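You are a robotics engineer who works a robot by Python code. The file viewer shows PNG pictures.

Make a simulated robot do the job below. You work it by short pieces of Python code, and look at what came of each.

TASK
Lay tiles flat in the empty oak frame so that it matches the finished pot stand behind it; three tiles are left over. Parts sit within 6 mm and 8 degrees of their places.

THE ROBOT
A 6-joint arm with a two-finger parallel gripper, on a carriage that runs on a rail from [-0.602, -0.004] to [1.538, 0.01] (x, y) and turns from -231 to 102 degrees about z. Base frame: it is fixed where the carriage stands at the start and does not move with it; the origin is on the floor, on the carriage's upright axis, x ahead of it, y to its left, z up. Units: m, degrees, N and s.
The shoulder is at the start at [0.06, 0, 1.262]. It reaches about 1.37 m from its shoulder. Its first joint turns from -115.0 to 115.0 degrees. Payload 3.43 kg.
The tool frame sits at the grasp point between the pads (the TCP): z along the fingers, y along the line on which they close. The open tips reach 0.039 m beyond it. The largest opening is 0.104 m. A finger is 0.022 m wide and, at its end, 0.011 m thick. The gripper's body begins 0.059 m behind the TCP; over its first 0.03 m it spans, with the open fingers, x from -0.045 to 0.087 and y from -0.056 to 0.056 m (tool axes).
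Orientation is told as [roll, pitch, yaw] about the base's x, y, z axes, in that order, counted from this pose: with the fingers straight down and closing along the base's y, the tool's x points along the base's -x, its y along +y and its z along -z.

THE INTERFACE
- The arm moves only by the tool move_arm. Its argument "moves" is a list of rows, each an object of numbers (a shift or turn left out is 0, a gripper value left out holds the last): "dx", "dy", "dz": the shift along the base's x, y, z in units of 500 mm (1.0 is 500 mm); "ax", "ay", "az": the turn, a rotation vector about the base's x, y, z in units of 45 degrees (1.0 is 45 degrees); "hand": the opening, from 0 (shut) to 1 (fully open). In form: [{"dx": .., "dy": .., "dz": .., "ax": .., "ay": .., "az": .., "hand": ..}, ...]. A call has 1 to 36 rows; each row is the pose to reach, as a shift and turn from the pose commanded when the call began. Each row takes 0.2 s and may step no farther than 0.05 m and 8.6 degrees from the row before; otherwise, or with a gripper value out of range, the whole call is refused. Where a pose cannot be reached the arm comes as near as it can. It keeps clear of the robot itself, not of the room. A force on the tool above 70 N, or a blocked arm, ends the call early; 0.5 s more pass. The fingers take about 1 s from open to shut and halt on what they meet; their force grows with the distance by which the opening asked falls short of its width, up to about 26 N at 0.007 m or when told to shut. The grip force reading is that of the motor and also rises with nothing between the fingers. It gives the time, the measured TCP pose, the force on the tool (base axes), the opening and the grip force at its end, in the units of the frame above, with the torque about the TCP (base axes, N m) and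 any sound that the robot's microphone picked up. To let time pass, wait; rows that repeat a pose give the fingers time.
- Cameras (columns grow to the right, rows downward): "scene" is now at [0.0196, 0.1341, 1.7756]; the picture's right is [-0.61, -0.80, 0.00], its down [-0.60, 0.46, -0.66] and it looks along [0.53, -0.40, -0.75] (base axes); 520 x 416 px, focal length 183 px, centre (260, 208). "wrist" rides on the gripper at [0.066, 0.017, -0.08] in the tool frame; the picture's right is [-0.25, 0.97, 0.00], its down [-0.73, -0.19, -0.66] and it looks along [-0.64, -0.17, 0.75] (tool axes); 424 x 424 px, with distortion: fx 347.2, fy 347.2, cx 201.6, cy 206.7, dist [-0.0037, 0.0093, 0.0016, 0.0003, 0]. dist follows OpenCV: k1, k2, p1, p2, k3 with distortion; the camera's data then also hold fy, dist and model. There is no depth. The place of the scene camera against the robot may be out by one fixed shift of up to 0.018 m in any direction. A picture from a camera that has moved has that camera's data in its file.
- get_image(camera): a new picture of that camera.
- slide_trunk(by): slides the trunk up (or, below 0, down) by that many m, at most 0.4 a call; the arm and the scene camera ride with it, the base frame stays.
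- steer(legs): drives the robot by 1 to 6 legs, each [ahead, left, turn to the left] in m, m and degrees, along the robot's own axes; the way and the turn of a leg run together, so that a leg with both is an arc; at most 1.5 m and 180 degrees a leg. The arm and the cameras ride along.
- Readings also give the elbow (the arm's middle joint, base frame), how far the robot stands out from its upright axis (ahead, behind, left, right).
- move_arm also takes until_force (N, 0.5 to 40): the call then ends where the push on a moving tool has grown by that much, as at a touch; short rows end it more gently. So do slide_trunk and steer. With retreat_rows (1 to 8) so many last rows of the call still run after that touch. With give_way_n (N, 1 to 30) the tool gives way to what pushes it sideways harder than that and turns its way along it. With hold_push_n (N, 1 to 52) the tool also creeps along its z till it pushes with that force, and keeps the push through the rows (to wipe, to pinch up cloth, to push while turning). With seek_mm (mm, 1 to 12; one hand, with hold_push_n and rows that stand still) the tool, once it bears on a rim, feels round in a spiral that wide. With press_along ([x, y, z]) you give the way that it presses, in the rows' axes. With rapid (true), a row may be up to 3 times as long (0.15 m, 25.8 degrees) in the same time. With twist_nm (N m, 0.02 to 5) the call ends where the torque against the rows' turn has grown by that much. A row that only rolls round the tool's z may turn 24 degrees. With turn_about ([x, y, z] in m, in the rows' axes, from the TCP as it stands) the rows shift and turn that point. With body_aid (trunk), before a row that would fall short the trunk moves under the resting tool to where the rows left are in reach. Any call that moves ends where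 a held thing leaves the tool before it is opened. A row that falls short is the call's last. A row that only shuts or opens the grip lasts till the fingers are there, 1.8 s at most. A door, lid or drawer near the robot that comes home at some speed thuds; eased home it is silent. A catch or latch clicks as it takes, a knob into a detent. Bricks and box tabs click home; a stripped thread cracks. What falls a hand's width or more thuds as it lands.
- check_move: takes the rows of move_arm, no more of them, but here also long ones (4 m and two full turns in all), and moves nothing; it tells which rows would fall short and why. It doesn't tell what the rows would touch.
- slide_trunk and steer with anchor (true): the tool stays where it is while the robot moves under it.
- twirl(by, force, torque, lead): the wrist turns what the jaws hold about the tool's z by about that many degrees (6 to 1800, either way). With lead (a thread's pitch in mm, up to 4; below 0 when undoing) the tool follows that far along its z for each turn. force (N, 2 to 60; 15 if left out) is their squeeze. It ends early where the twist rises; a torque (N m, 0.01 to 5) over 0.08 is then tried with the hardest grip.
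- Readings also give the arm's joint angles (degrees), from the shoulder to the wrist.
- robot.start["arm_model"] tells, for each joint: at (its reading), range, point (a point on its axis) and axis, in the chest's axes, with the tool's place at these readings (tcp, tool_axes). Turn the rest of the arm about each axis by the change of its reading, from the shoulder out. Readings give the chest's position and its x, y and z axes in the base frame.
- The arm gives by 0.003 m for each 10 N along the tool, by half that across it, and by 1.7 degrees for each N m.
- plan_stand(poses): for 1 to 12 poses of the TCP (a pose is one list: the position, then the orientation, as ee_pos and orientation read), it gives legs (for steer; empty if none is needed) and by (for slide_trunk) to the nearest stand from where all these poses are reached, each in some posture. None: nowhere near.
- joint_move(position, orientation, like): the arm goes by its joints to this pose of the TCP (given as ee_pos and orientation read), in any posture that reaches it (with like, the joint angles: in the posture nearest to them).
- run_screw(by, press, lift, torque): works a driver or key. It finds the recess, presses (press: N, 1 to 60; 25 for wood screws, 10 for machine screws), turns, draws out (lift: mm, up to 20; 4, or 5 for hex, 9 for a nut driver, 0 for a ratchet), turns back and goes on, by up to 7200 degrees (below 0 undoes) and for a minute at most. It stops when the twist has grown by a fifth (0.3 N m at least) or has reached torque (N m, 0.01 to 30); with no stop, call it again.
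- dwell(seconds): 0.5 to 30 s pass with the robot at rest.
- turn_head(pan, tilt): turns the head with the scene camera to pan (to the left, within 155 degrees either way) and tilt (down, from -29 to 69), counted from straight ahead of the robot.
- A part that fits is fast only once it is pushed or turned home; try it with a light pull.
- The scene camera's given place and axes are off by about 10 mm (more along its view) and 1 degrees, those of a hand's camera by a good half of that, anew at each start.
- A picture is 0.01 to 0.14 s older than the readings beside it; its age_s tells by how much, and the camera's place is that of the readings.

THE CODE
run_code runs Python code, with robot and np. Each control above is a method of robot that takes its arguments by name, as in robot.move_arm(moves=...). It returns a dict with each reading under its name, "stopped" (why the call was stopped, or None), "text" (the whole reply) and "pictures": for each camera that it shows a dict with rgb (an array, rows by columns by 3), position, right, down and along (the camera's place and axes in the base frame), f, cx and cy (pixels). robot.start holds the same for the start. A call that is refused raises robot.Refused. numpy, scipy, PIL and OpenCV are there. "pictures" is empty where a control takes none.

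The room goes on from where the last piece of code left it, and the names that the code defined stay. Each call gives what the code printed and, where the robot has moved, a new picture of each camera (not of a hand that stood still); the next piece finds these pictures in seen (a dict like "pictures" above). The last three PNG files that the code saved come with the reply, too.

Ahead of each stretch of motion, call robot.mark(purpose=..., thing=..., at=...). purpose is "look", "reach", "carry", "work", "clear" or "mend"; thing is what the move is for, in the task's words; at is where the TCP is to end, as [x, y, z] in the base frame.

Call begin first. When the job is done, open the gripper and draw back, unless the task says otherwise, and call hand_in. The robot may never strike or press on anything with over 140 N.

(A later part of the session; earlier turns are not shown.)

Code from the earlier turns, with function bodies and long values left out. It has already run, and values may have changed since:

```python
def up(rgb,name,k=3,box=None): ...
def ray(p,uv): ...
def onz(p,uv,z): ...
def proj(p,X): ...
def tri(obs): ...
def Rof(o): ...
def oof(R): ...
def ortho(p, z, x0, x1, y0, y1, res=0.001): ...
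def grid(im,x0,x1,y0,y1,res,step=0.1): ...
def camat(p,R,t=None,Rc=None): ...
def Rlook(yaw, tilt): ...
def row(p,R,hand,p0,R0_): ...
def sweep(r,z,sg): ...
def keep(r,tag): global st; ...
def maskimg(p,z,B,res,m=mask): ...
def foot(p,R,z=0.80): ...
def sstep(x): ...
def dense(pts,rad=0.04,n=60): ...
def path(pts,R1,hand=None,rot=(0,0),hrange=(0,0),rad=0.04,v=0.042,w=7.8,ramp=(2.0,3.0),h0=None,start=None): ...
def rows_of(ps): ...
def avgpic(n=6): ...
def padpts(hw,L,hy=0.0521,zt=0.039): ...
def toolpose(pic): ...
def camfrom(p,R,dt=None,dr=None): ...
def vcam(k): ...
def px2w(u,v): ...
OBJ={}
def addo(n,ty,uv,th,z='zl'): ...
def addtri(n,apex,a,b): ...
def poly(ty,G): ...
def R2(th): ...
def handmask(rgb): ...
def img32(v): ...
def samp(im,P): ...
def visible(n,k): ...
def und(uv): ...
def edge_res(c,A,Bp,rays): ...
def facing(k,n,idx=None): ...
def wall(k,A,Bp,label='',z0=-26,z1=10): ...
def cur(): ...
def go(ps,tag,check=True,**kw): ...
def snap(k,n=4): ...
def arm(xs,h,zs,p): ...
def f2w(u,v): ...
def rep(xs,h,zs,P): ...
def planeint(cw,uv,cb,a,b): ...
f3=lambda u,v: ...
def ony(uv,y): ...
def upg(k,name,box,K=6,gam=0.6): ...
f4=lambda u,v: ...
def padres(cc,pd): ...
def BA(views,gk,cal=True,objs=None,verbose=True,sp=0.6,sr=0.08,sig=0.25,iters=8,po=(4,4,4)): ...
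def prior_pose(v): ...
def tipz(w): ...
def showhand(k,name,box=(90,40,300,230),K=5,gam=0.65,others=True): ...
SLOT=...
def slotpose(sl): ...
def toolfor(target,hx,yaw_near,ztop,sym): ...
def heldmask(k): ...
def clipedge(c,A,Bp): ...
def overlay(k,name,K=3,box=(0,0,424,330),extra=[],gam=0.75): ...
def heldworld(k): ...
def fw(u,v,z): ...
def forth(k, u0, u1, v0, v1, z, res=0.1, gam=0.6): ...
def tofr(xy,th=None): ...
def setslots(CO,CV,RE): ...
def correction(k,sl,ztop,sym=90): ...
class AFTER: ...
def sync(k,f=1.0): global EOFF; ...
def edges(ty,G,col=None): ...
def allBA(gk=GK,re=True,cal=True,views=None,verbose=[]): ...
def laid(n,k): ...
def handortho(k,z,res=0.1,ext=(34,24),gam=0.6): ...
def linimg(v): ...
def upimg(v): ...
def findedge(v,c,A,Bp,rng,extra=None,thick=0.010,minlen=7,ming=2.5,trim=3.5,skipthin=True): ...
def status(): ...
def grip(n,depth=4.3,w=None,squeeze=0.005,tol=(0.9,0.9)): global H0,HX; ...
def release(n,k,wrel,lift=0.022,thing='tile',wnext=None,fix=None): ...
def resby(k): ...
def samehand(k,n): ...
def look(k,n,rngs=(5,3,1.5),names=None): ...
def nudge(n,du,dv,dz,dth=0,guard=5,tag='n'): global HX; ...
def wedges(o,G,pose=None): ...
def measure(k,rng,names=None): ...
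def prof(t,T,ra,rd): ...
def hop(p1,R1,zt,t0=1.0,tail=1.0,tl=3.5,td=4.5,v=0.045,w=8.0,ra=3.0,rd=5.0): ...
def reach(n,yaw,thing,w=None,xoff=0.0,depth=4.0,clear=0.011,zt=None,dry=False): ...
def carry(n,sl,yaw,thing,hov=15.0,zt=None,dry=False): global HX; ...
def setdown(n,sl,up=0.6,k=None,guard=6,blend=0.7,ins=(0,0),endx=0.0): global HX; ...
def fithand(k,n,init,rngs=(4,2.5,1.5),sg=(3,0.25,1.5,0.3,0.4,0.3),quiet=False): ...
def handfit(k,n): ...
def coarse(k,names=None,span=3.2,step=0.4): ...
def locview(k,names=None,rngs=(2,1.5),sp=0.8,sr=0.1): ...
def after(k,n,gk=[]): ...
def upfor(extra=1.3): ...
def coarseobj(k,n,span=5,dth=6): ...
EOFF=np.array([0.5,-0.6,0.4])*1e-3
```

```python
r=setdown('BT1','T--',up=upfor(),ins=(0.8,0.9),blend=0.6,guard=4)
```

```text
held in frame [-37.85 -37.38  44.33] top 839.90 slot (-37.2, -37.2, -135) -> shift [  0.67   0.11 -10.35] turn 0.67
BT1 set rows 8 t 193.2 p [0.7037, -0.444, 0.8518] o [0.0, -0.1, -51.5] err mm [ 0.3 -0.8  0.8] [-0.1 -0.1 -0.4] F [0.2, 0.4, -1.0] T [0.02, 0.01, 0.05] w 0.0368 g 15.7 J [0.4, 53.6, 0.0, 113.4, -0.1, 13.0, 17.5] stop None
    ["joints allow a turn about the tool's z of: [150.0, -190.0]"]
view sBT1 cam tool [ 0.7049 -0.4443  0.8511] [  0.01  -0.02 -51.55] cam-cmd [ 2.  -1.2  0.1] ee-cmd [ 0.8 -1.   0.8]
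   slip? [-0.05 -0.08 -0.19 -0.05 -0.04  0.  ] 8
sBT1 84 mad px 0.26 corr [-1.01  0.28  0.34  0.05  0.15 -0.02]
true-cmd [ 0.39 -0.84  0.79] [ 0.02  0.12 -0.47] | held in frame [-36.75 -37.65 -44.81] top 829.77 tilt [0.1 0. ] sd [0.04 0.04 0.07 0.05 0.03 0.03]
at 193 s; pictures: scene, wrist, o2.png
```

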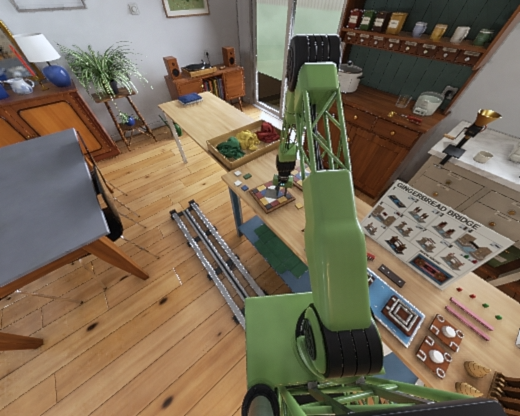

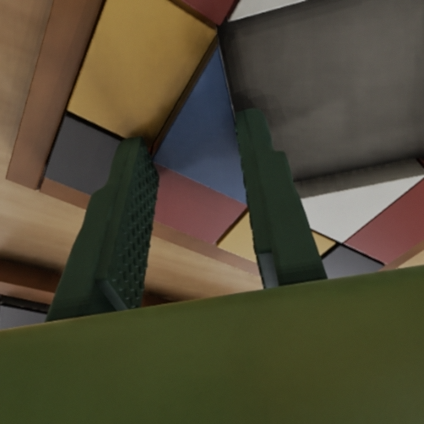

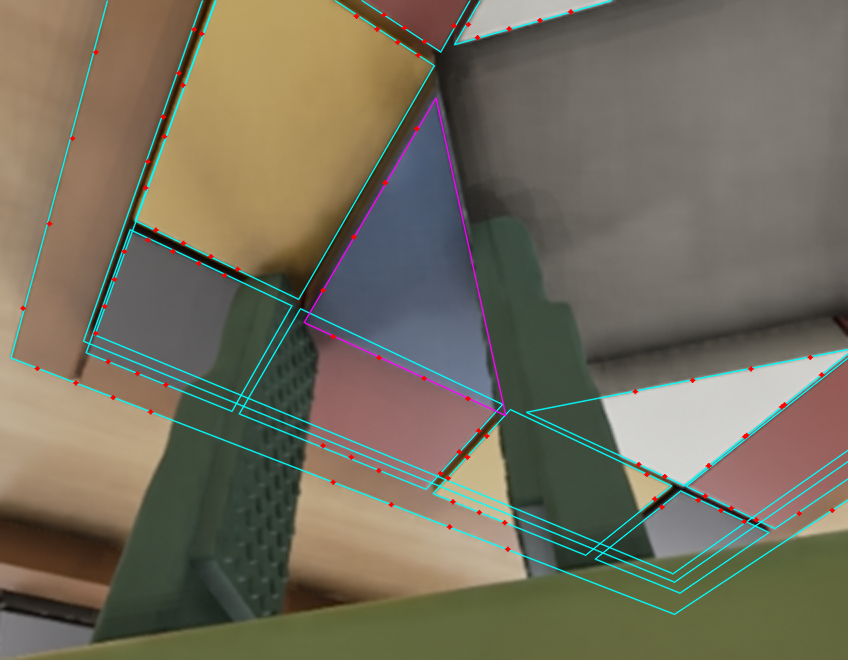

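```python
release('BT1','sBT1',0.0405,lift=0.018,thing='blue triangle tile',wnext=0.048)
```

```text
BT1 release rows 5 t 195.1 p [0.7025, -0.4434, 0.8687] o [0.0, -0.1, -51.5] err mm [-0.9 -0.2 -0.3] [-0.1 -0.1 -0.4] F [-0.3, 0.9, -0.3] T [-0.02, -0.01, 0.0] w 0.0477 g 0.1 J [0.4, 52.2, 0.0, 113.7, -0.1, 14.1, 17.5] stop None
    ["joints allow a turn about the tool's z of: [150.0, -190.0]"]
view aBT1 cam tool [ 0.7026 -0.4437  0.8693] [ -0.04   0.04 -51.54] cam-cmd [-0.3 -0.7  0.3] ee-cmd [-0.4 -0.4 -0.3]
aBT1 100 mad px 0.19 corr [ 0.07  0.    0.33 -0.03  0.11 -0.07]
laid BT1 [-37.34 -37.72  44.99] +- [0.1  0.08 0.22] true-cmd [-0.27 -0.55  0.31]
LK3 [-73.37 -72.92   0.01] | LR2 [-28.38 -72.77  -0.08] | LR1 [-72.88  27.     0.22] | LK1 [ 73.26 -73.39   0.09] | LK2 [-73.67  73.12   0.2 ] | LR3 [ 73.16 -28.18   0.02] | LY2 [ 26.48 -73.26  -0.07] | LY1 [-72.79 -27.44  -0.3 ] | LWT1 [ 38.19 -37.43 -44.48] | LK4 [72.71 73.1   0.13] | LY4 [72.95 27.73 -0.03] | LR4 [27.08 72.87  0.34] | LY3 [-28.69  72.46   0.09] | LBT2 [37.8  37.18 44.91] | LWT2 [-37.24  37.19 -45.  ] | LBT1 [-37.34 -37.72  44.99] |
at 195 s; pictures: scene, wrist, o1.png
```

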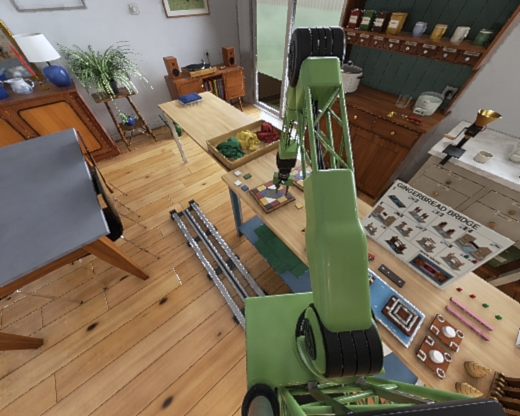

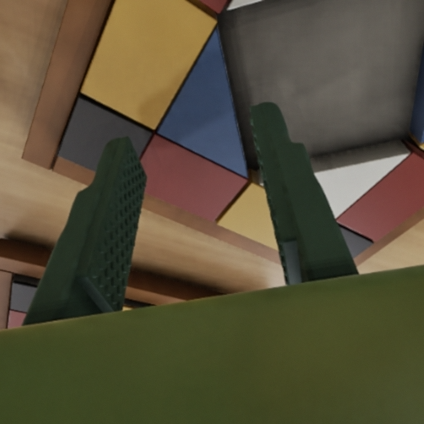

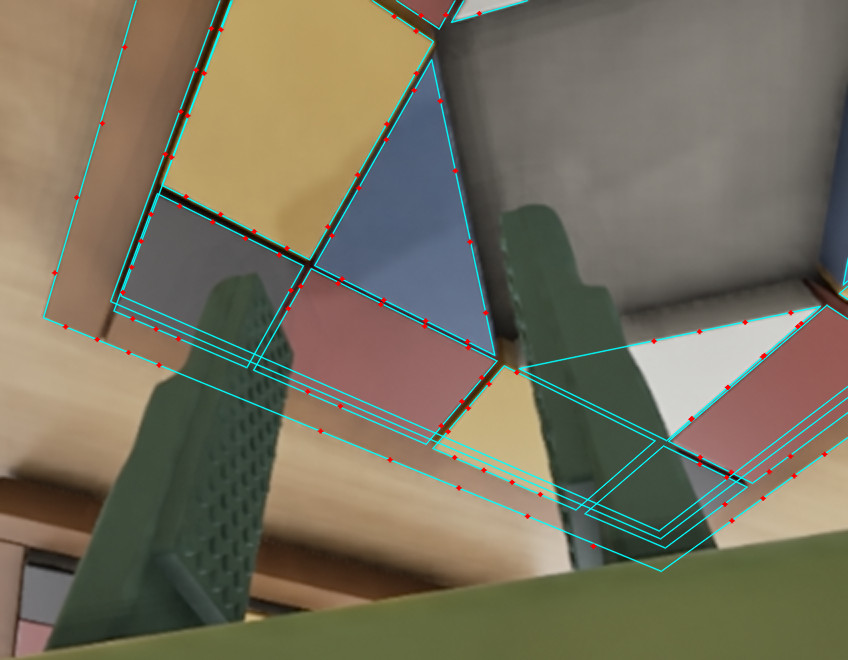

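```python
def ab(a,b): return ((a+b)/2**.5,(a-b)/2**.5,45)
SLOT['Cfar']=ab(-20.3,20.7); SLOT['Cnear']=ab(20.25,-19.85); SLOT['Cleft']=ab(20.2,20.65); SLOT['Cright']=ab(-20.25,-19.8)
print({k:np.round(v,1) for k,v in SLOT.items() if k[0]=='C'})
EOFF[:]=np.array([-0.2,-0.2,0.3])*1e-3
k=reach('B1',OBJ['B1']['pose'][2]-90+0.4,'blue square tile',depth=3.5)
```

```text
{'Cfar': array([  0.3, -29. ,  45. ]), 'Cnear': array([ 0.3, 28.4, 45. ]), 'Cleft': array([28.9, -0.3, 45. ]), 'Cright': array([-28.3,  -0.3,  45. ])}
B1 reach rows 11 t 197.7 p [0.5072, -0.5437, 0.8348] o [0.1, 0.2, -88.2] err mm [ 0.7 -0.2 -2. ] [ 0.2 -0.1 -0.1] F [0.6, -0.2, -0.3] T [0.04, 0.03, -0.03] w 0.0477 g 0.1 J [17.6, 53.3, 0.0, 123.2, 1.9, 3.4, 35.0] stop None
    ["joints allow a turn about the tool's z of: [140.0, -220.0]"]
view rB1 cam tool [ 0.5071 -0.5437  0.8359] [  0.08   0.17 -88.15] cam-cmd [ 0.4 -0.4 -0.6] ee-cmd [ 0.5 -0.4 -1.7]
rB1 14 mad px 0.14 corr [ 0.    0.    0.34 -0.01 -0.01  0.  ]
tile in tool [ 1.53 -1.24 21.78] angle 0.6 depth at contact 4.59 true-cmd [ 0.43 -0.38 -0.79] [ 0.17 -0.09 -0.06]
at 198 s; pictures: scene, wrist, o2.png
```

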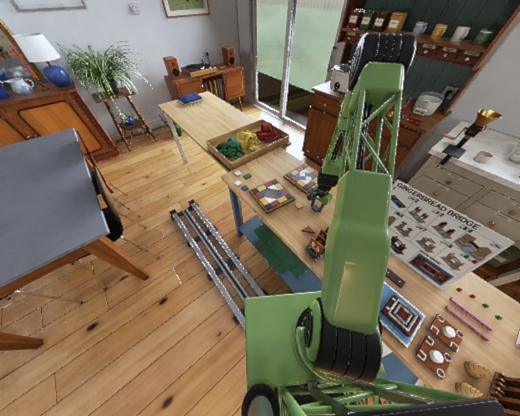

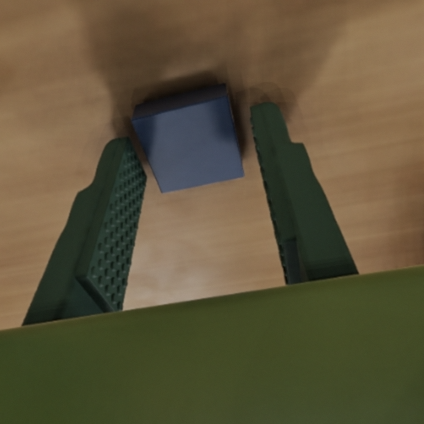

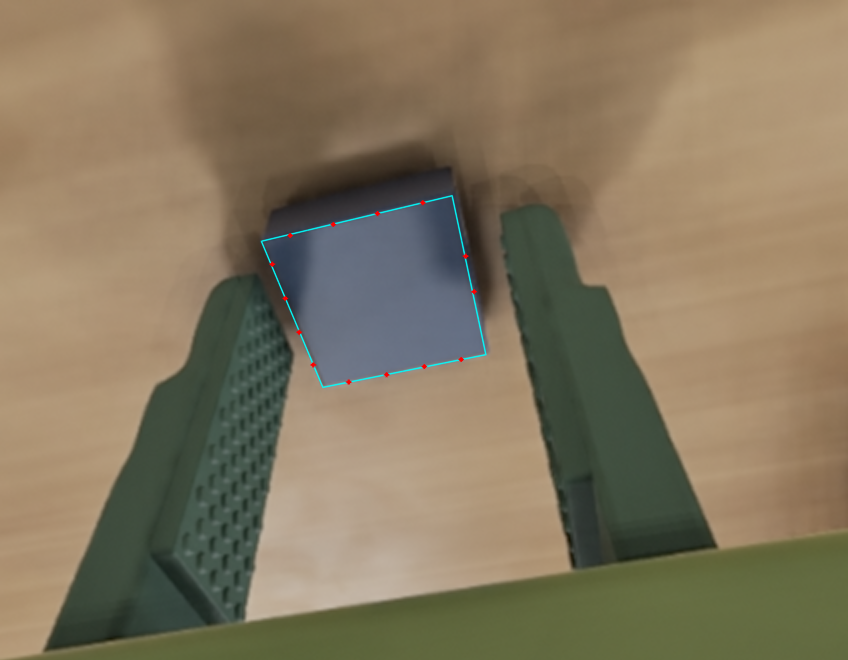

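```python
grip('B1',depth=3.5)
carry('B1','Cfar',-52,'blue square tile to the middle of the frame',hov=15)
```

```text
B1 grip rows 3 t 198.6 p [0.5045, -0.5448, 0.837] o [0.2, 0.0, -88.7] err mm [-0.8 -1.3 -0.9] [ 0.  -0.2 -0.6] F [0.7, -0.4, 0.0] T [0.0, 0.0, 0.04] w 0.0366 g 15.5 J [17.7, 53.2, 0.0, 123.4, 2.0, 3.4, 35.3] stop None
    ['mean force: [0.44, -0.02, 0.16]', "joints allow a turn about the tool's z of: [140.0, -220.0]"]
view gB1 cam tool [ 0.5059 -0.5451  0.8374] [  0.22   0.03 -88.68] cam-cmd [ 0.5 -1.8 -0.2] ee-cmd [-1.  -1.5 -0.6]
expected [  1.52   0.15 -90.    22.67   0.     0.  ]
in hand [  1.12   0.01 -89.76  22.63   0.13   0.02] +- [0.2  0.1  0.29 0.27 0.23 0.19] res by edge {0: -0.48, 1: 0.12, 2: -0.07}
depth 3.67
B1 carry rows 12 t 201.2 p [0.747, -0.4365, 0.86] o [0.2, 0.4, -52.0] err mm [ 0.9 -0.2 -1.6] [ 0.4  0.1 -0.5] F [1.1, 0.3, 0.1] T [-0.03, 0.01, 0.0] w 0.0366 g 15.0 J [-1.8, 53.9, 0.0, 109.0, 0.9, 17.3, 19.2] stop None
    ["joints allow a turn about the tool's z of: [150.0, -190.0]"]
view hB1 cam tool [ 0.7467 -0.436   0.8598] [  0.25   0.36 -51.98] cam-cmd [ 0.4  0.1 -1.4] ee-cmd [ 0.7 -0.4 -1.3]
   slip? [ 0.05  0.    0.13  0.09  0.11 -0.02] 10
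hB1 102 mad px 0.16 corr [-0.39 -0.39  0.41 -0.24 -0.01  0.01]
true-cmd [ 0.18 -0.53 -0.93] [ 0.2   0.03 -0.48] | held in frame [  0.68 -29.19  44.52] top 837.70 tilt [ 0.1 -0.3] sd [0.04 0.05 0.05 0.04 0.04 0.03]
held in frame [  0.68 -29.19  44.52] top 837.70 slot (0.282842712474618, -28.991378028648448, 45) -> shift [ -0.37   0.25 -13.77] turn 0.48
at 201 s; pictures: scene, wrist, o3.png, o1.png
```

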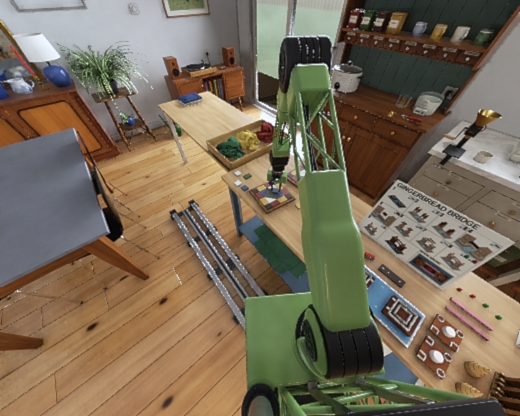

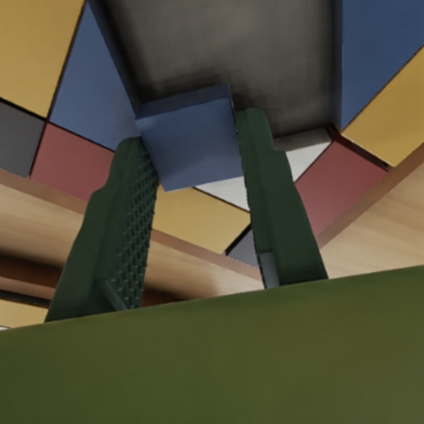

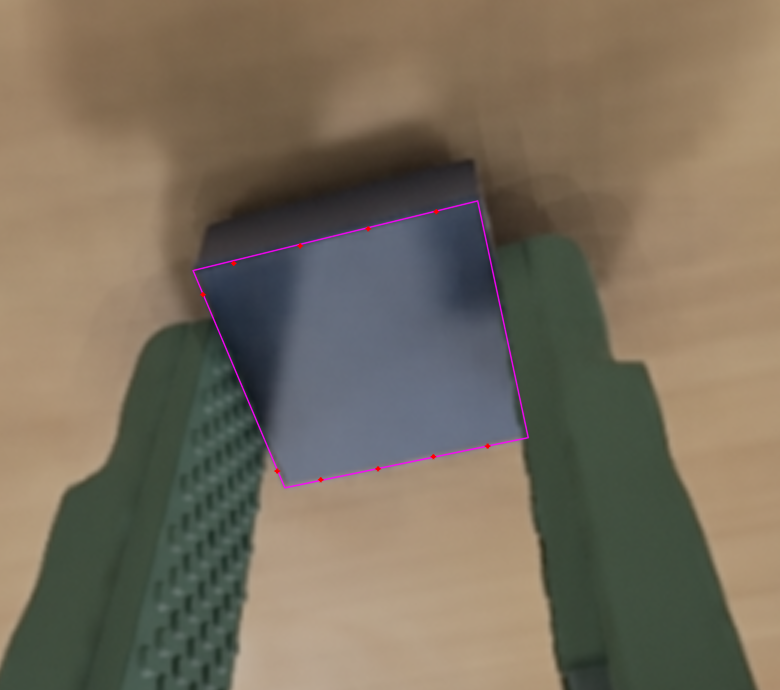

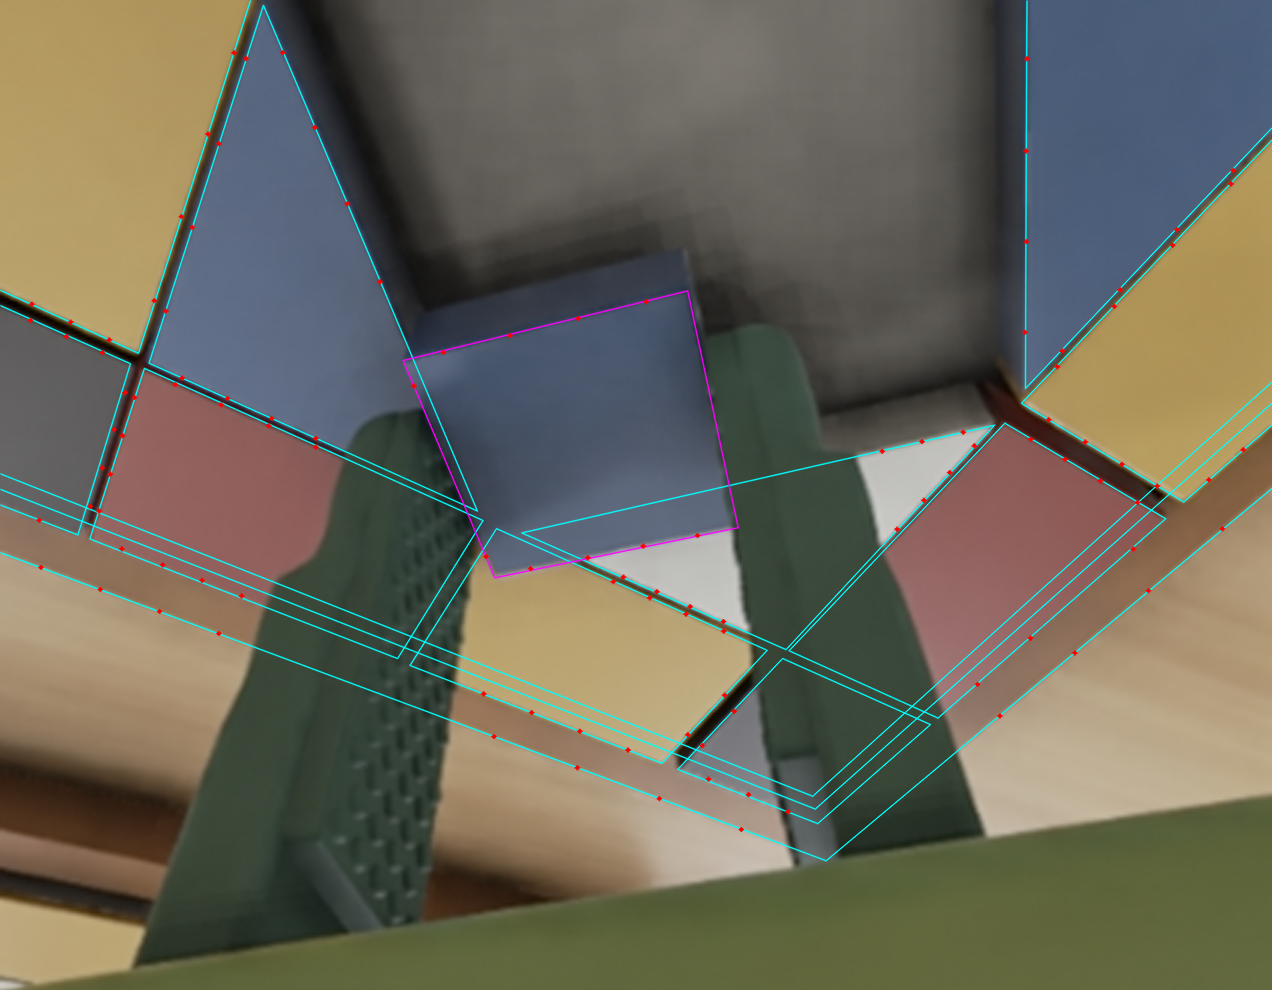

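```python
SLOT['Cfar']=(0.2,-28.7,45)
r=setdown('B1','Cfar',up=upfor(1.4),ins=(0,0.7),blend=0.55,guard=4)
```

```text
held in frame [  0.68 -29.19  44.52] top 837.70 slot (0.2, -28.7, 45) -> shift [-0.42  0.55 -8.7 ] turn 0.48
B1 set rows 8 t 203.0 p [0.7457, -0.4355, 0.8511] o [0.2, 0.3, -51.5] err mm [-0.   0.3 -1.1] [ 0.4  0.  -0.5] F [-0.1, -0.2, -0.9] T [-0.02, -0.02, 0.02] w 0.0366 g 15.2 J [-1.8, 54.5, 0.0, 109.0, 1.0, 16.6, 18.7] stop None
    ["joints allow a turn about the tool's z of: [150.0, -190.0]"]
view sB1 cam tool [ 0.7457 -0.436   0.8526] [  0.25   0.2  -51.54] cam-cmd [-0.2 -0.4  0.7] ee-cmd [-0.2  0.1 -0.8]
   slip? [-0.06  0.11 -0.33  0.1   0.07 -0.07] 10
sB1 97 mad px 0.17 corr [-0.14  0.04  0.46 -0.15  0.01  0.03]
true-cmd [-0.35 -0.12  0.43] [ 0.18 -0.02 -0.49] | held in frame [ -0.29 -28.43  44.99] top 829.69 tilt [ 0.1 -0.3] sd [0.04 0.04 0.04 0.04 0.04 0.03]
at 203 s; pictures: scene, wrist, o2.png
```

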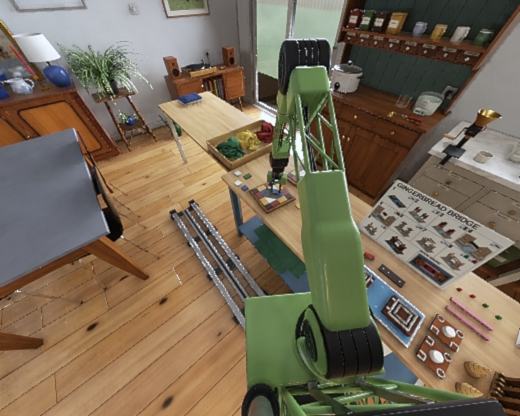

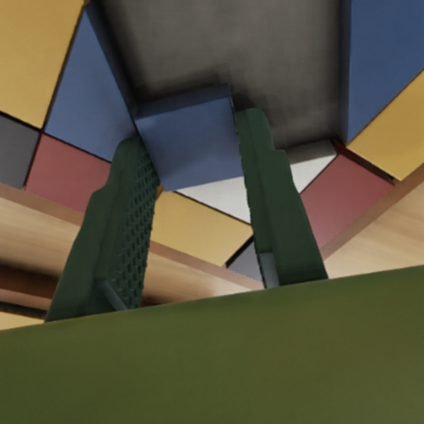

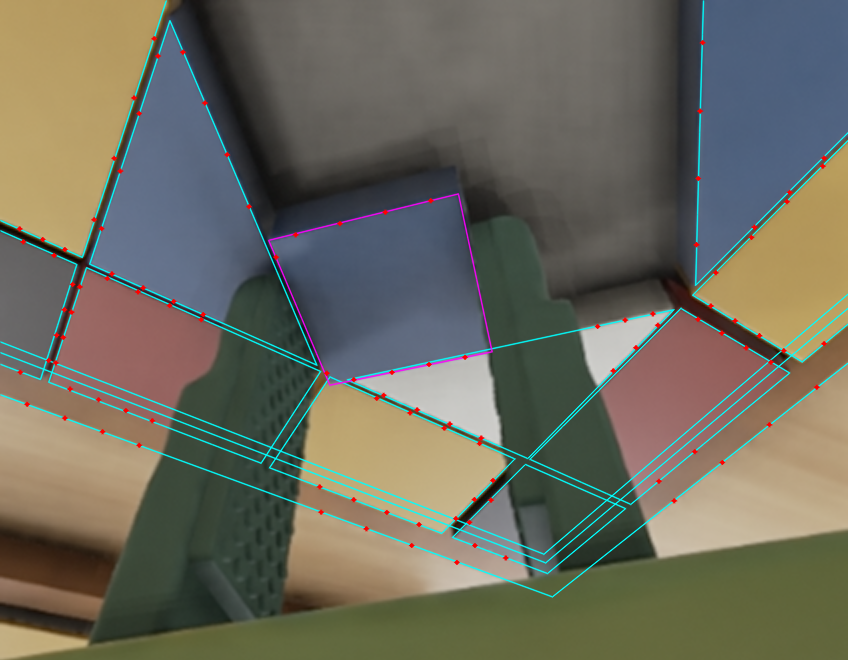

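```python
release('B1','sB1',0.041,lift=0.018,thing='blue square tile',wnext=0.048)
```

```text
B1 release rows 5 t 204.5 p [0.7459, -0.4364, 0.8692] o [0.2, 0.3, -51.5] err mm [ 0.2 -0.6 -1. ] [ 0.4  0.  -0.5] F [0.5, -0.8, 0.0] T [-0.02, 0.01, 0.01] w 0.0479 g 0.1 J [-1.8, 53.2, 0.0, 109.2, 0.9, 17.8, 18.7] stop None
    ["joints allow a turn about the tool's z of: [150.0, -190.0]"]
view aB1 cam tool [ 0.7453 -0.4356  0.8706] [  0.25   0.27 -51.56] cam-cmd [-0.7  0.   0.7] ee-cmd [-0.  -0.8 -0.7]
aB1 133 mad px 0.16 corr [ 0.38  0.03 -0.27 -0.16 -0.02  0.03]
laid B1 [  0.02 -28.71 -44.15] +- [0.06 0.06 0.26] true-cmd [ 0.04 -0.34 -0.24]
LK3 [-73.37 -72.92   0.01] | LR2 [-28.38 -72.77  -0.08] | LR1 [-72.88  27.     0.22] | LK1 [ 73.26 -73.39   0.09] | LK2 [-73.67  73.12   0.2 ] | LR3 [ 73.16 -28.18   0.02] | LY2 [ 26.48 -73.26  -0.07] | LY1 [-72.79 -27.44  -0.3 ] | LWT1 [ 38.19 -37.43 -44.48] | LK4 [72.71 73.1   0.13] | LY4 [72.95 27.73 -0.03] | LR4 [27.08 72.87  0.34] | LY3 [-28.69  72.46   0.09] | LBT2 [37.8  37.18 44.91] | LWT2 [-37.24  37.19 -45.  ] | LBT1 [-37.34 -37.72  44.99] | LB1 [  0.02 -28.71 -44.15] |
at 205 s; pictures: scene, wrist, o1.png
```

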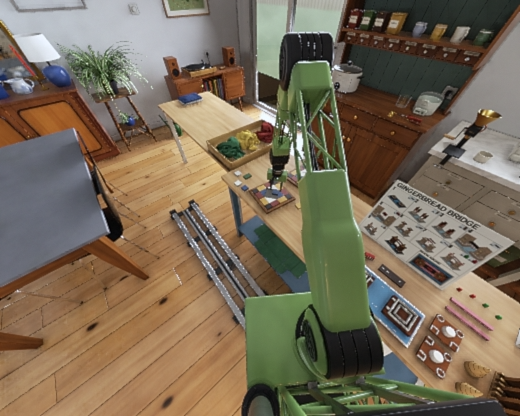

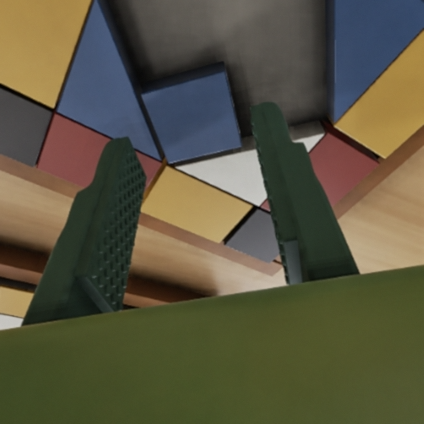

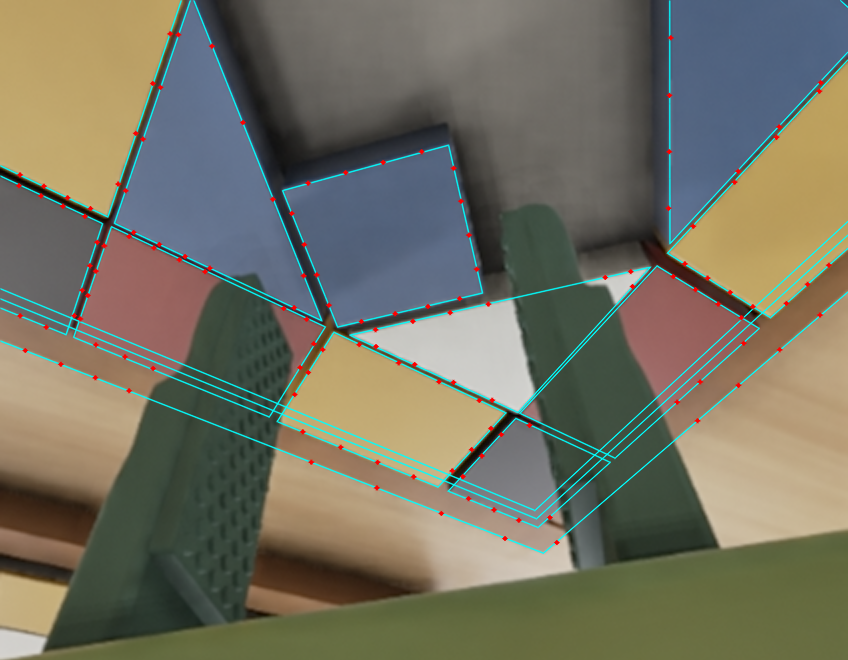

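```python
EOFF[:]=np.array([0.5,-0.1,-0.1])*1e-3
k=reach('B2',OBJ['B2']['pose'][2]+0.4,'blue square tile',depth=3.5)
```

```text
B2 reach rows 13 t 207.6 p [0.9049, -0.3126, 0.8391] o [-0.1, 0.1, 2.6] err mm [ 0.5 -0.9  2.3] [-0.1  0.1 -0.5] F [0.4, -0.7, -0.5] T [0.03, 0.01, 0.02] w 0.0479 g 0.0 J [-14.7, 58.9, 0.0, 95.7, -0.3, 25.6, -21.4] stop None
    ["joints allow a turn about the tool's z of: [190.0, -150.0]"]
view rB2 cam tool [ 0.9034 -0.3134  0.8385] [-0.03  0.18  2.45] cam-cmd [-0.5 -1.8  1.6] ee-cmd [ 1.  -1.   2.2]
rB2 40 mad px 0.17 corr [ 0.37  0.88  0.09  0.02 -0.03 -0.04]
tile in tool [-0.    0.11 24.99] angle -0.9 depth at contact 1.39 true-cmd [ 0.64 -0.56  2.01] [-0.04  0.13 -0.66]
at 208 s; pictures: scene, wrist, o2.png
```

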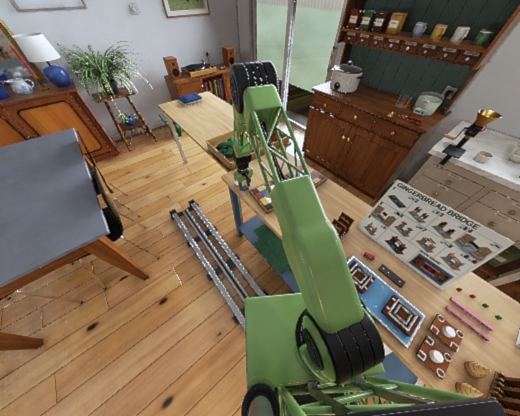

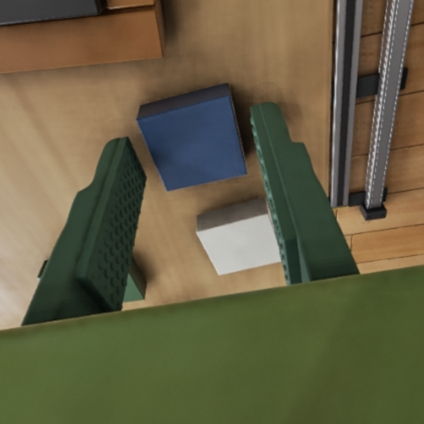

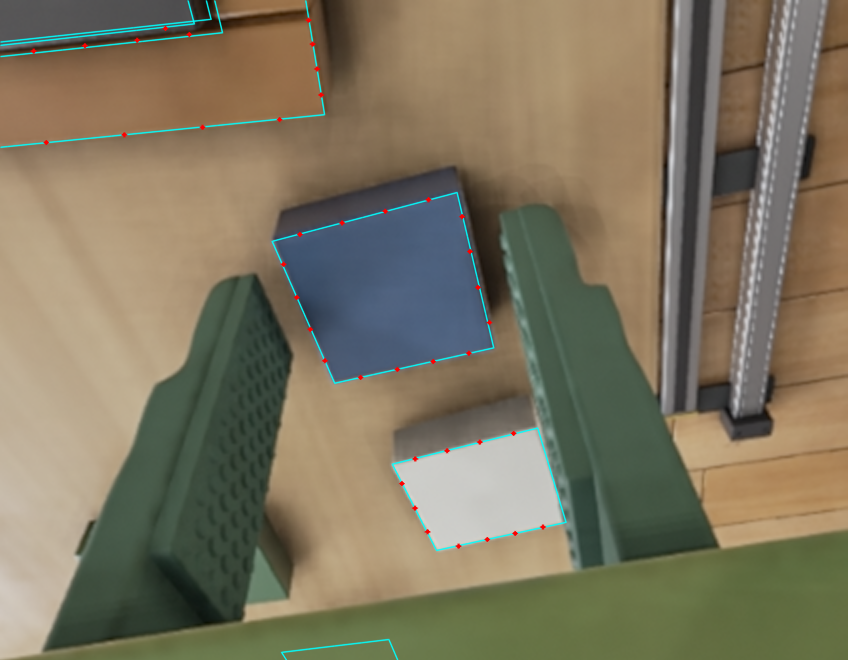

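```python
print(OBJ['W2']['pose'],OBJ['W2'].get('sd'))
grip('B2',depth=3.3)
```

```text
[ 967.36498746 -301.68061508    7.05550557] [0.2207553  0.15784061 0.36679214]
B2 grip rows 3 t 208.8 p [0.9052, -0.3125, 0.836] o [-0.1, 0.1, 2.6] err mm [ 0.8 -0.9  1.1] [-0.1  0.1 -0.5] F [1.4, 0.0, -0.1] T [0.0, -0.01, -0.01] w 0.0369 g 14.7 J [-14.7, 59.1, 0.0, 95.6, -0.3, 25.4, -21.4] stop None
    ['mean force: [0.3, 0.14, -0.03]', "joints allow a turn about the tool's z of: [190.0, -150.0]"]
view gB2 cam tool [ 0.9043 -0.3129  0.8372] [-0.04  0.23  2.56] cam-cmd [ 0.4 -1.4  2.3] ee-cmd [ 1.3 -1.   1. ]
expected [ 0.    0.15 -0.   22.87  0.    0.  ]
in hand [-0.33  0.03 -0.22 22.5  -0.07  0.06] +- [0.21 0.1  0.21 0.27 0.23 0.19] res by edge {1: 0.42, 2: 0.11, 3: 0.05}
depth 3.86
at 209 s; pictures: scene, wrist, o3.png
```

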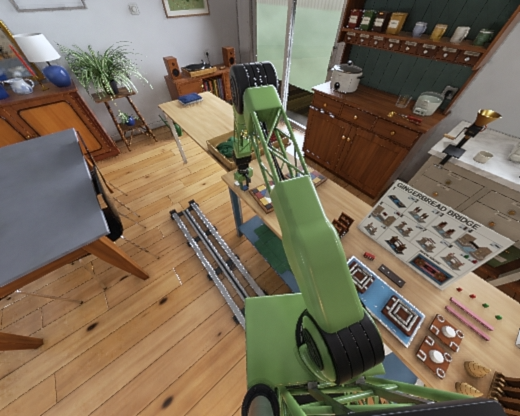

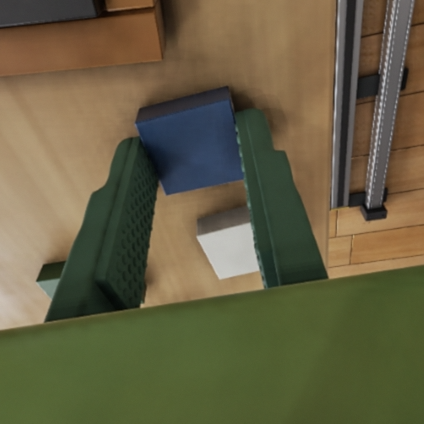

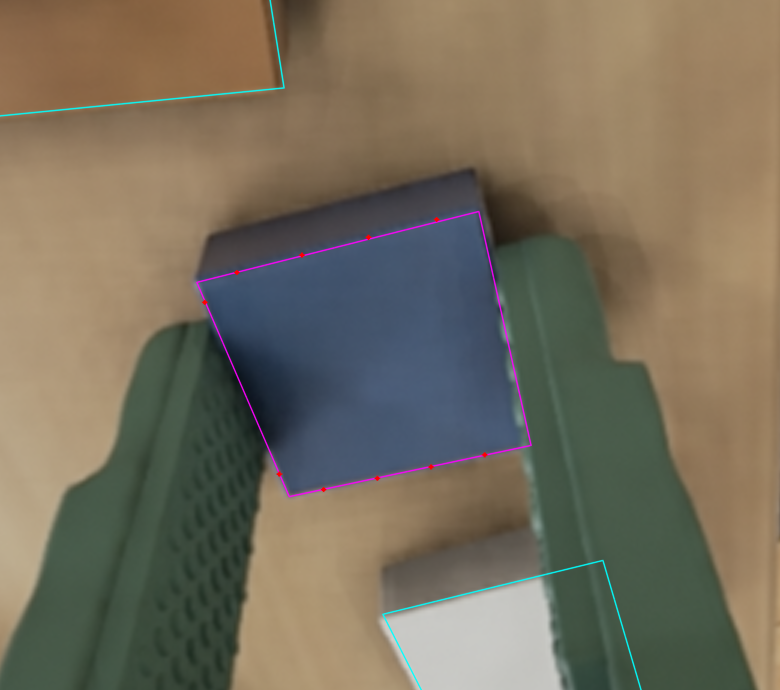

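```python
SLOT['Cnear']=(0.3,28.2,45)
carry('B2','Cnear',38,'blue square tile to the middle of the frame',hov=15.5)
```

```text
B2 carry rows 11 t 211.3 p [0.7509, -0.3799, 0.8602] o [0.2, 0.0, 38.0] err mm [-1.  -1.1 -1.7] [ 0.2  0.1 -0. ] F [0.5, 0.5, -0.2] T [-0.01, 0.01, -0.01] w 0.0369 g 15.2 J [-5.8, 53.1, 0.0, 112.4, 0.3, 14.7, -66.1] stop None
    ["joints allow a turn about the tool's z of: [240.0, -100.0]"]
view hB2 cam tool [ 0.7499 -0.3792  0.8628] [ 0.13  0.07 37.8 ] cam-cmd [-1.5 -0.5  0.8] ee-cmd [-0.5 -1.2 -1.8]
   slip? [-0.36 -0.12 -0.69 -0.08  0.03 -0.03] 6
hB2 115 mad px 0.25 corr [ 0.22  0.21  0.01 -0.05  0.    0.07]
true-cmd [-0.78 -0.62 -0.53] [ 0.04  0.13 -0.1 ] | held in frame [-0.96 27.55 44.9 ] top 839.00 tilt [ 0. -0.] sd [0.03 0.04 0.05 0.04 0.03 0.02]
held in frame [-0.96 27.55 44.9 ] top 839.00 slot (0.3, 28.2, 45) -> shift [  1.33   0.5  -15.07] turn 0.10
at 211 s; pictures: scene, wrist, o1.png
```

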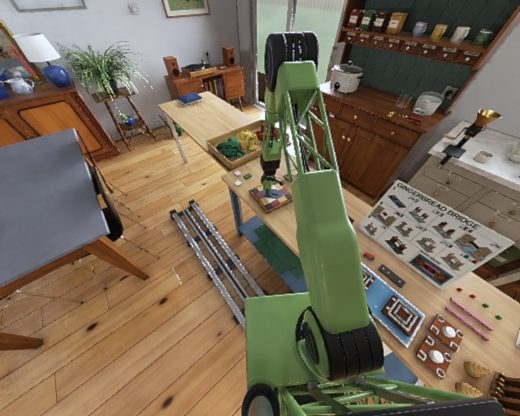

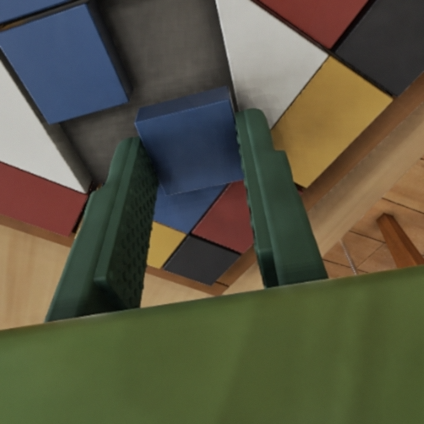

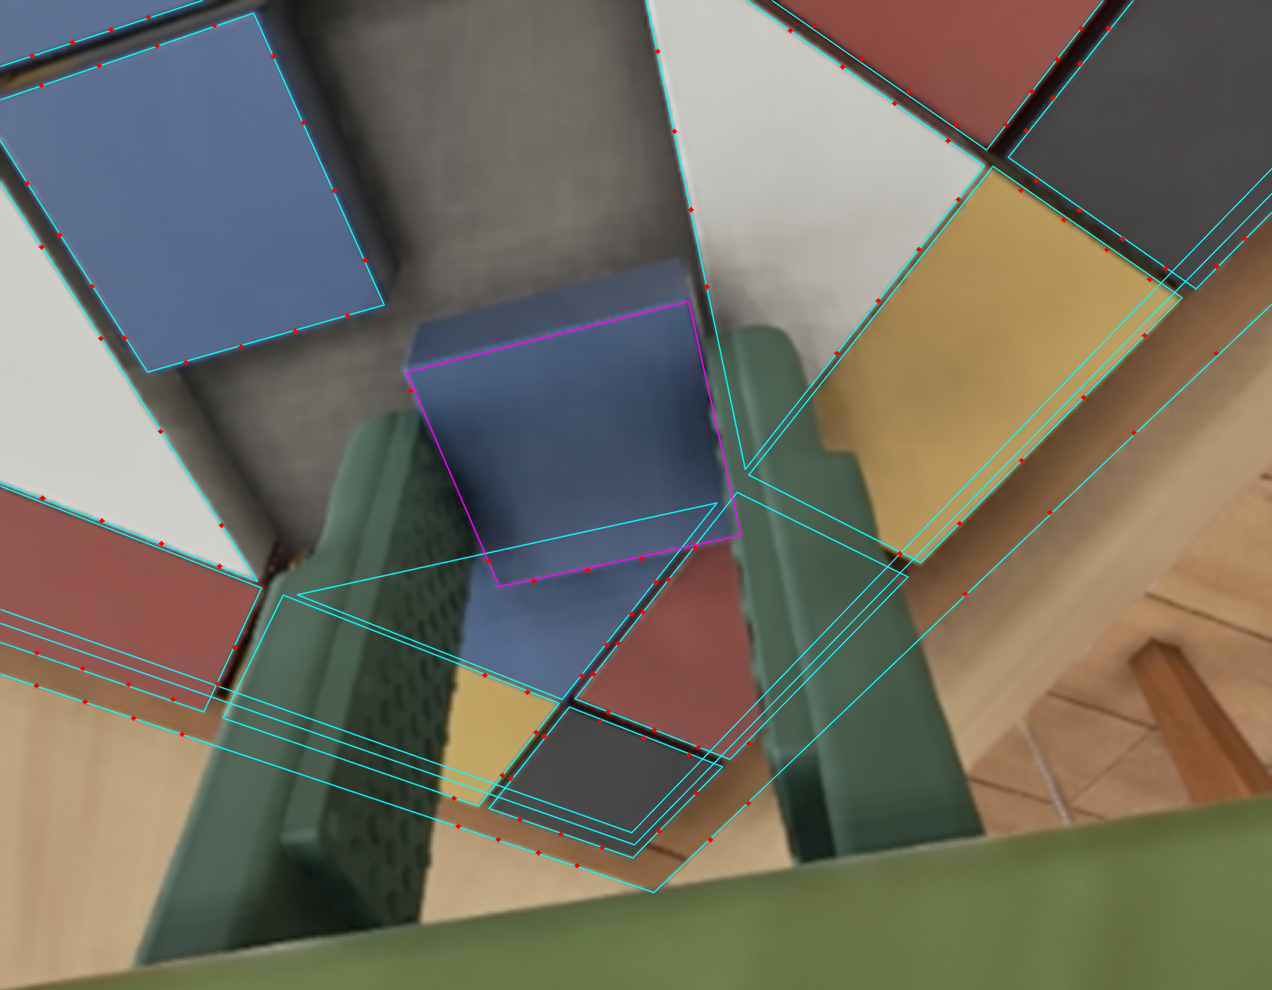

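```python
r=setdown('B2','Cnear',up=upfor(1.3),ins=(0,-0.5),blend=0.55,guard=4)
```

```text
held in frame [-0.96 27.55 44.9 ] top 839.00 slot (0.3, 28.2, 45) -> shift [ 1.33  0.5  -9.91] turn 0.10
B2 set rows 8 t 213.1 p [0.7522, -0.3793, 0.8499] o [0.2, 0.0, 38.0] err mm [-0.5 -0.9 -1.7] [ 0.2  0.1 -0.1] F [0.3, 0.0, -0.3] T [0.01, 0.01, -0.02] w 0.0369 g 15.3 J [-5.9, 54.0, 0.0, 112.1, 0.3, 14.1, -66.1] stop None
    ["joints allow a turn about the tool's z of: [240.0, -110.0]"]
view sB2 cam tool [ 0.7531 -0.3797  0.8516] [ 0.12 -0.05 37.8 ] cam-cmd [ 0.9 -1.4 -0. ] ee-cmd [-0.  -1.  -1.8]
   slip? [-0.17 -0.29 -0.06 -0.22 -0.05  0.04] 7
sB2 112 mad px 0.23 corr [-0.49  0.41 -0.09 -0.06  0.05  0.05]
true-cmd [-0.06 -0.75 -0.98] [ 0.08  0.12 -0.23] | held in frame [ 0.57 27.99 44.87] top 828.18 tilt [ 0.  -0.1] sd [0.03 0.03 0.04 0.04 0.03 0.02]
at 213 s; pictures: scene, wrist, o2.png
```

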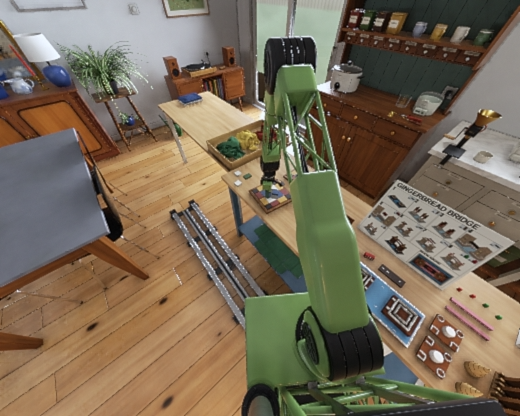

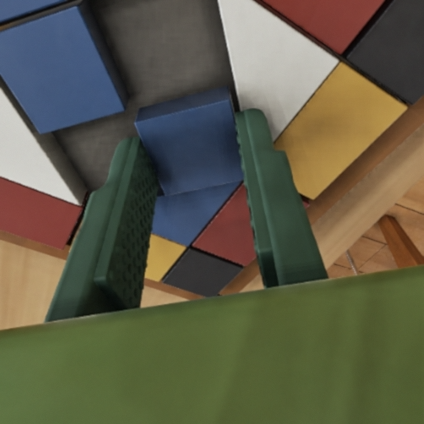

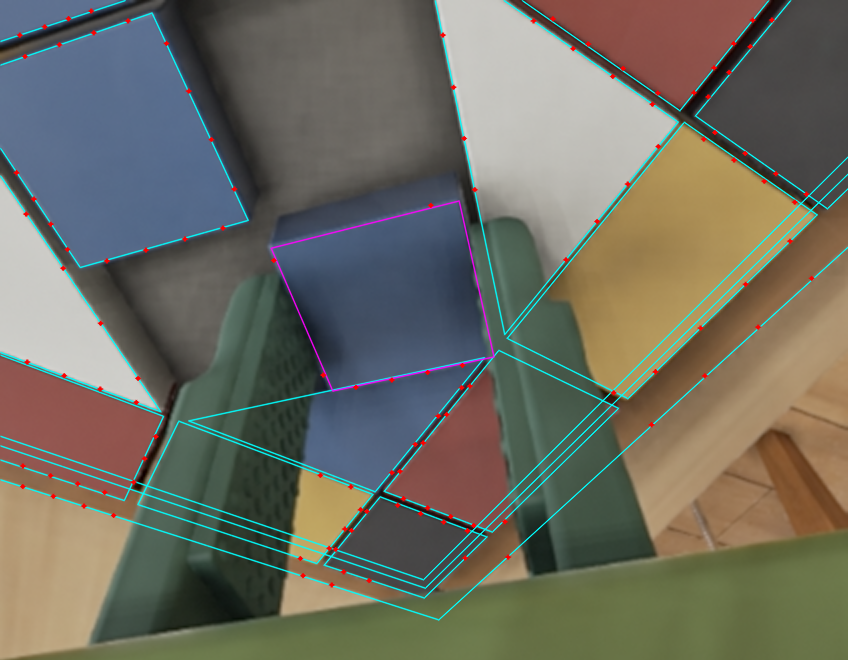

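```python
def release(n,k,wrel,lift=0.022,thing='tile',wnext=None,fix=None):
    p,R=cur(); pre=[]
    if fix is not None:
        d=np.r_[R2(OBJ['FR']['pose'][2])@np.array(fix[:2],float),fix[2]]*1e-3; p=p+d; pre=[(p,R,None)]
    robot.mark(purpose='clear',thing=thing,at=(p+[0,0,lift]).round(4).tolist())
    h=wrel/0.104; h2=h if wnext is None or abs(wnext-wrel)<0.0032 else wnext/0.104
    laid(n,k)
    if fix is not None: OBJ['L'+n]['pose'][:2]+=d[:2]*1000
    r=go(pre+[(p,R,h),(p+[0,0,0.15*lift],R,h),(p+[0,0,0.55*lift],R,h),(p+[0,0,0.9*lift],R,h2),(p+[0,0,lift],R,h2)],n+' release')
    after('a'+n,n); overlay('a'+n,'o1.png',K=2); status()
release('B2','sB2',0.0405,lift=0.018,thing='blue square tile',wnext=0.048,fix=(0,0.1,0.6))
```

```text
B2 release rows 6 t 214.9 p [0.752, -0.3791, 0.8697] o [0.2, 0.0, 38.0] err mm [-0.7 -0.8 -0.5] [ 0.2  0.1 -0.1] F [-0.1, 0.4, 0.3] T [0.02, -0.02, 0.0] w 0.048 g 0.1 J [-5.9, 52.4, 0.0, 112.4, 0.4, 15.4, -66.1] stop None
    ["joints allow a turn about the tool's z of: [240.0, -100.0]"]
view aB2 cam tool [ 0.7528 -0.3795  0.8707] [ 0.14  0.07 37.71] cam-cmd [ 0.6 -1.2  0.4] ee-cmd [-0.2 -0.9 -0.6]
aB2 133 mad px 0.26 corr [-0.58  0.28 -0.09 -0.05 -0.01  0.05]
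laid B2 [ 1.14 28.52 44.63] +- [0.07 0.07 0.28] true-cmd [-0.42 -0.76 -0.15]
LK3 [-73.37 -72.92   0.01] | LR2 [-28.38 -72.77  -0.08] | LR1 [-72.88  27.     0.22] | LK1 [ 73.26 -73.39   0.09] | LK2 [-73.67  73.12   0.2 ] | LR3 [ 73.16 -28.18   0.02] | LY2 [ 26.48 -73.26  -0.07] | LY1 [-72.79 -27.44  -0.3 ] | LWT1 [ 38.19 -37.43 -44.48] | LK4 [72.71 73.1   0.13] | LY4 [72.95 27.73 -0.03] | LR4 [27.08 72.87  0.34] | LY3 [-28.69  72.46   0.09] | LBT2 [37.8  37.18 44.91] | LWT2 [-37.24  37.19 -45.  ] | LBT1 [-37.34 -37.72  44.99] | LB1 [  0.02 -28.71 -44.15] | LB2 [ 1.14 28.52 44.63] |
at 215 s; pictures: scene, wrist, o1.png
```

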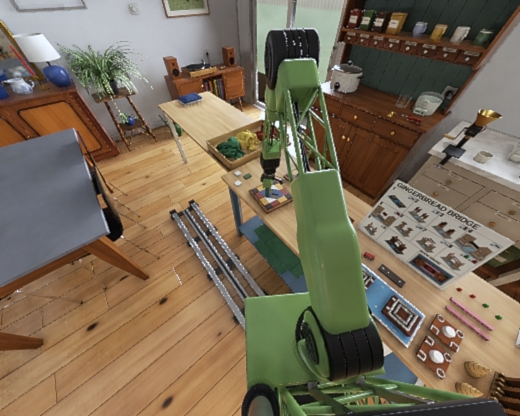

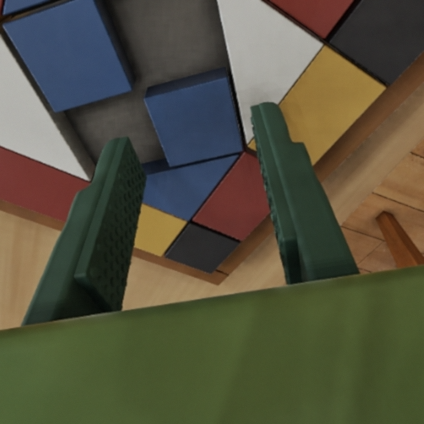

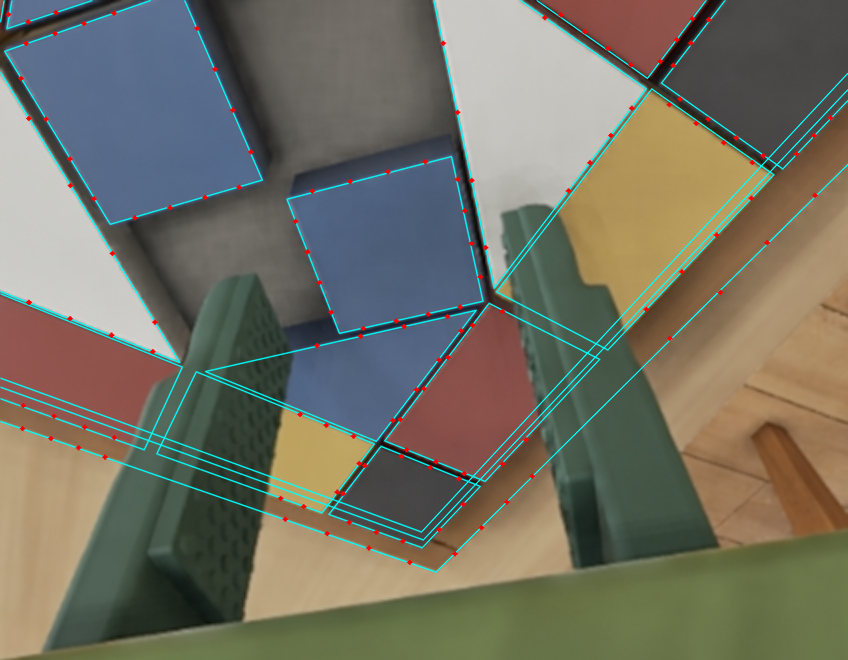

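```python
SLOT['Cleft']=ab(19.6,20.2); SLOT['Cright']=ab(-19.25,-19.4)
EOFF[:]=np.array([0.5,-0.2,0.2])*1e-3
k=reach('W2',OBJ['W2']['pose'][2]+0.4,'white square tile',depth=3.6)
```

```text
W2 reach rows 12 t 217.4 p [0.967, -0.3012, 0.8353] o [-0.1, 0.1, 7.2] err mm [-0.4  0.5 -1.4] [-0.1  0.1 -0.3] F [0.6, -0.5, -0.7] T [0.0, 0.03, 0.04] w 0.048 g 0.0 J [-16.7, 61.7, 0.0, 86.6, -0.4, 31.7, -24.0] stop None
    ["joints allow a turn about the tool's z of: [190.0, -140.0]"]
view rW2 cam tool [ 0.9679 -0.3015  0.8376] [-0.15  0.27  7.19] cam-cmd [1.  0.  1.2] ee-cmd [ 0.1  0.3 -1.2]
rW2 18 mad px 0.11 corr [ 0.   -0.02 -0.29 -0.01  0.02 -0.  ]
tile in tool [ 0.2  -0.03 22.27] angle -0.7 depth at contact 4.10 true-cmd [ 0.57  0.14 -0.3 ] [-0.16  0.21 -0.26]
at 217 s; pictures: scene, wrist, o2.png
```

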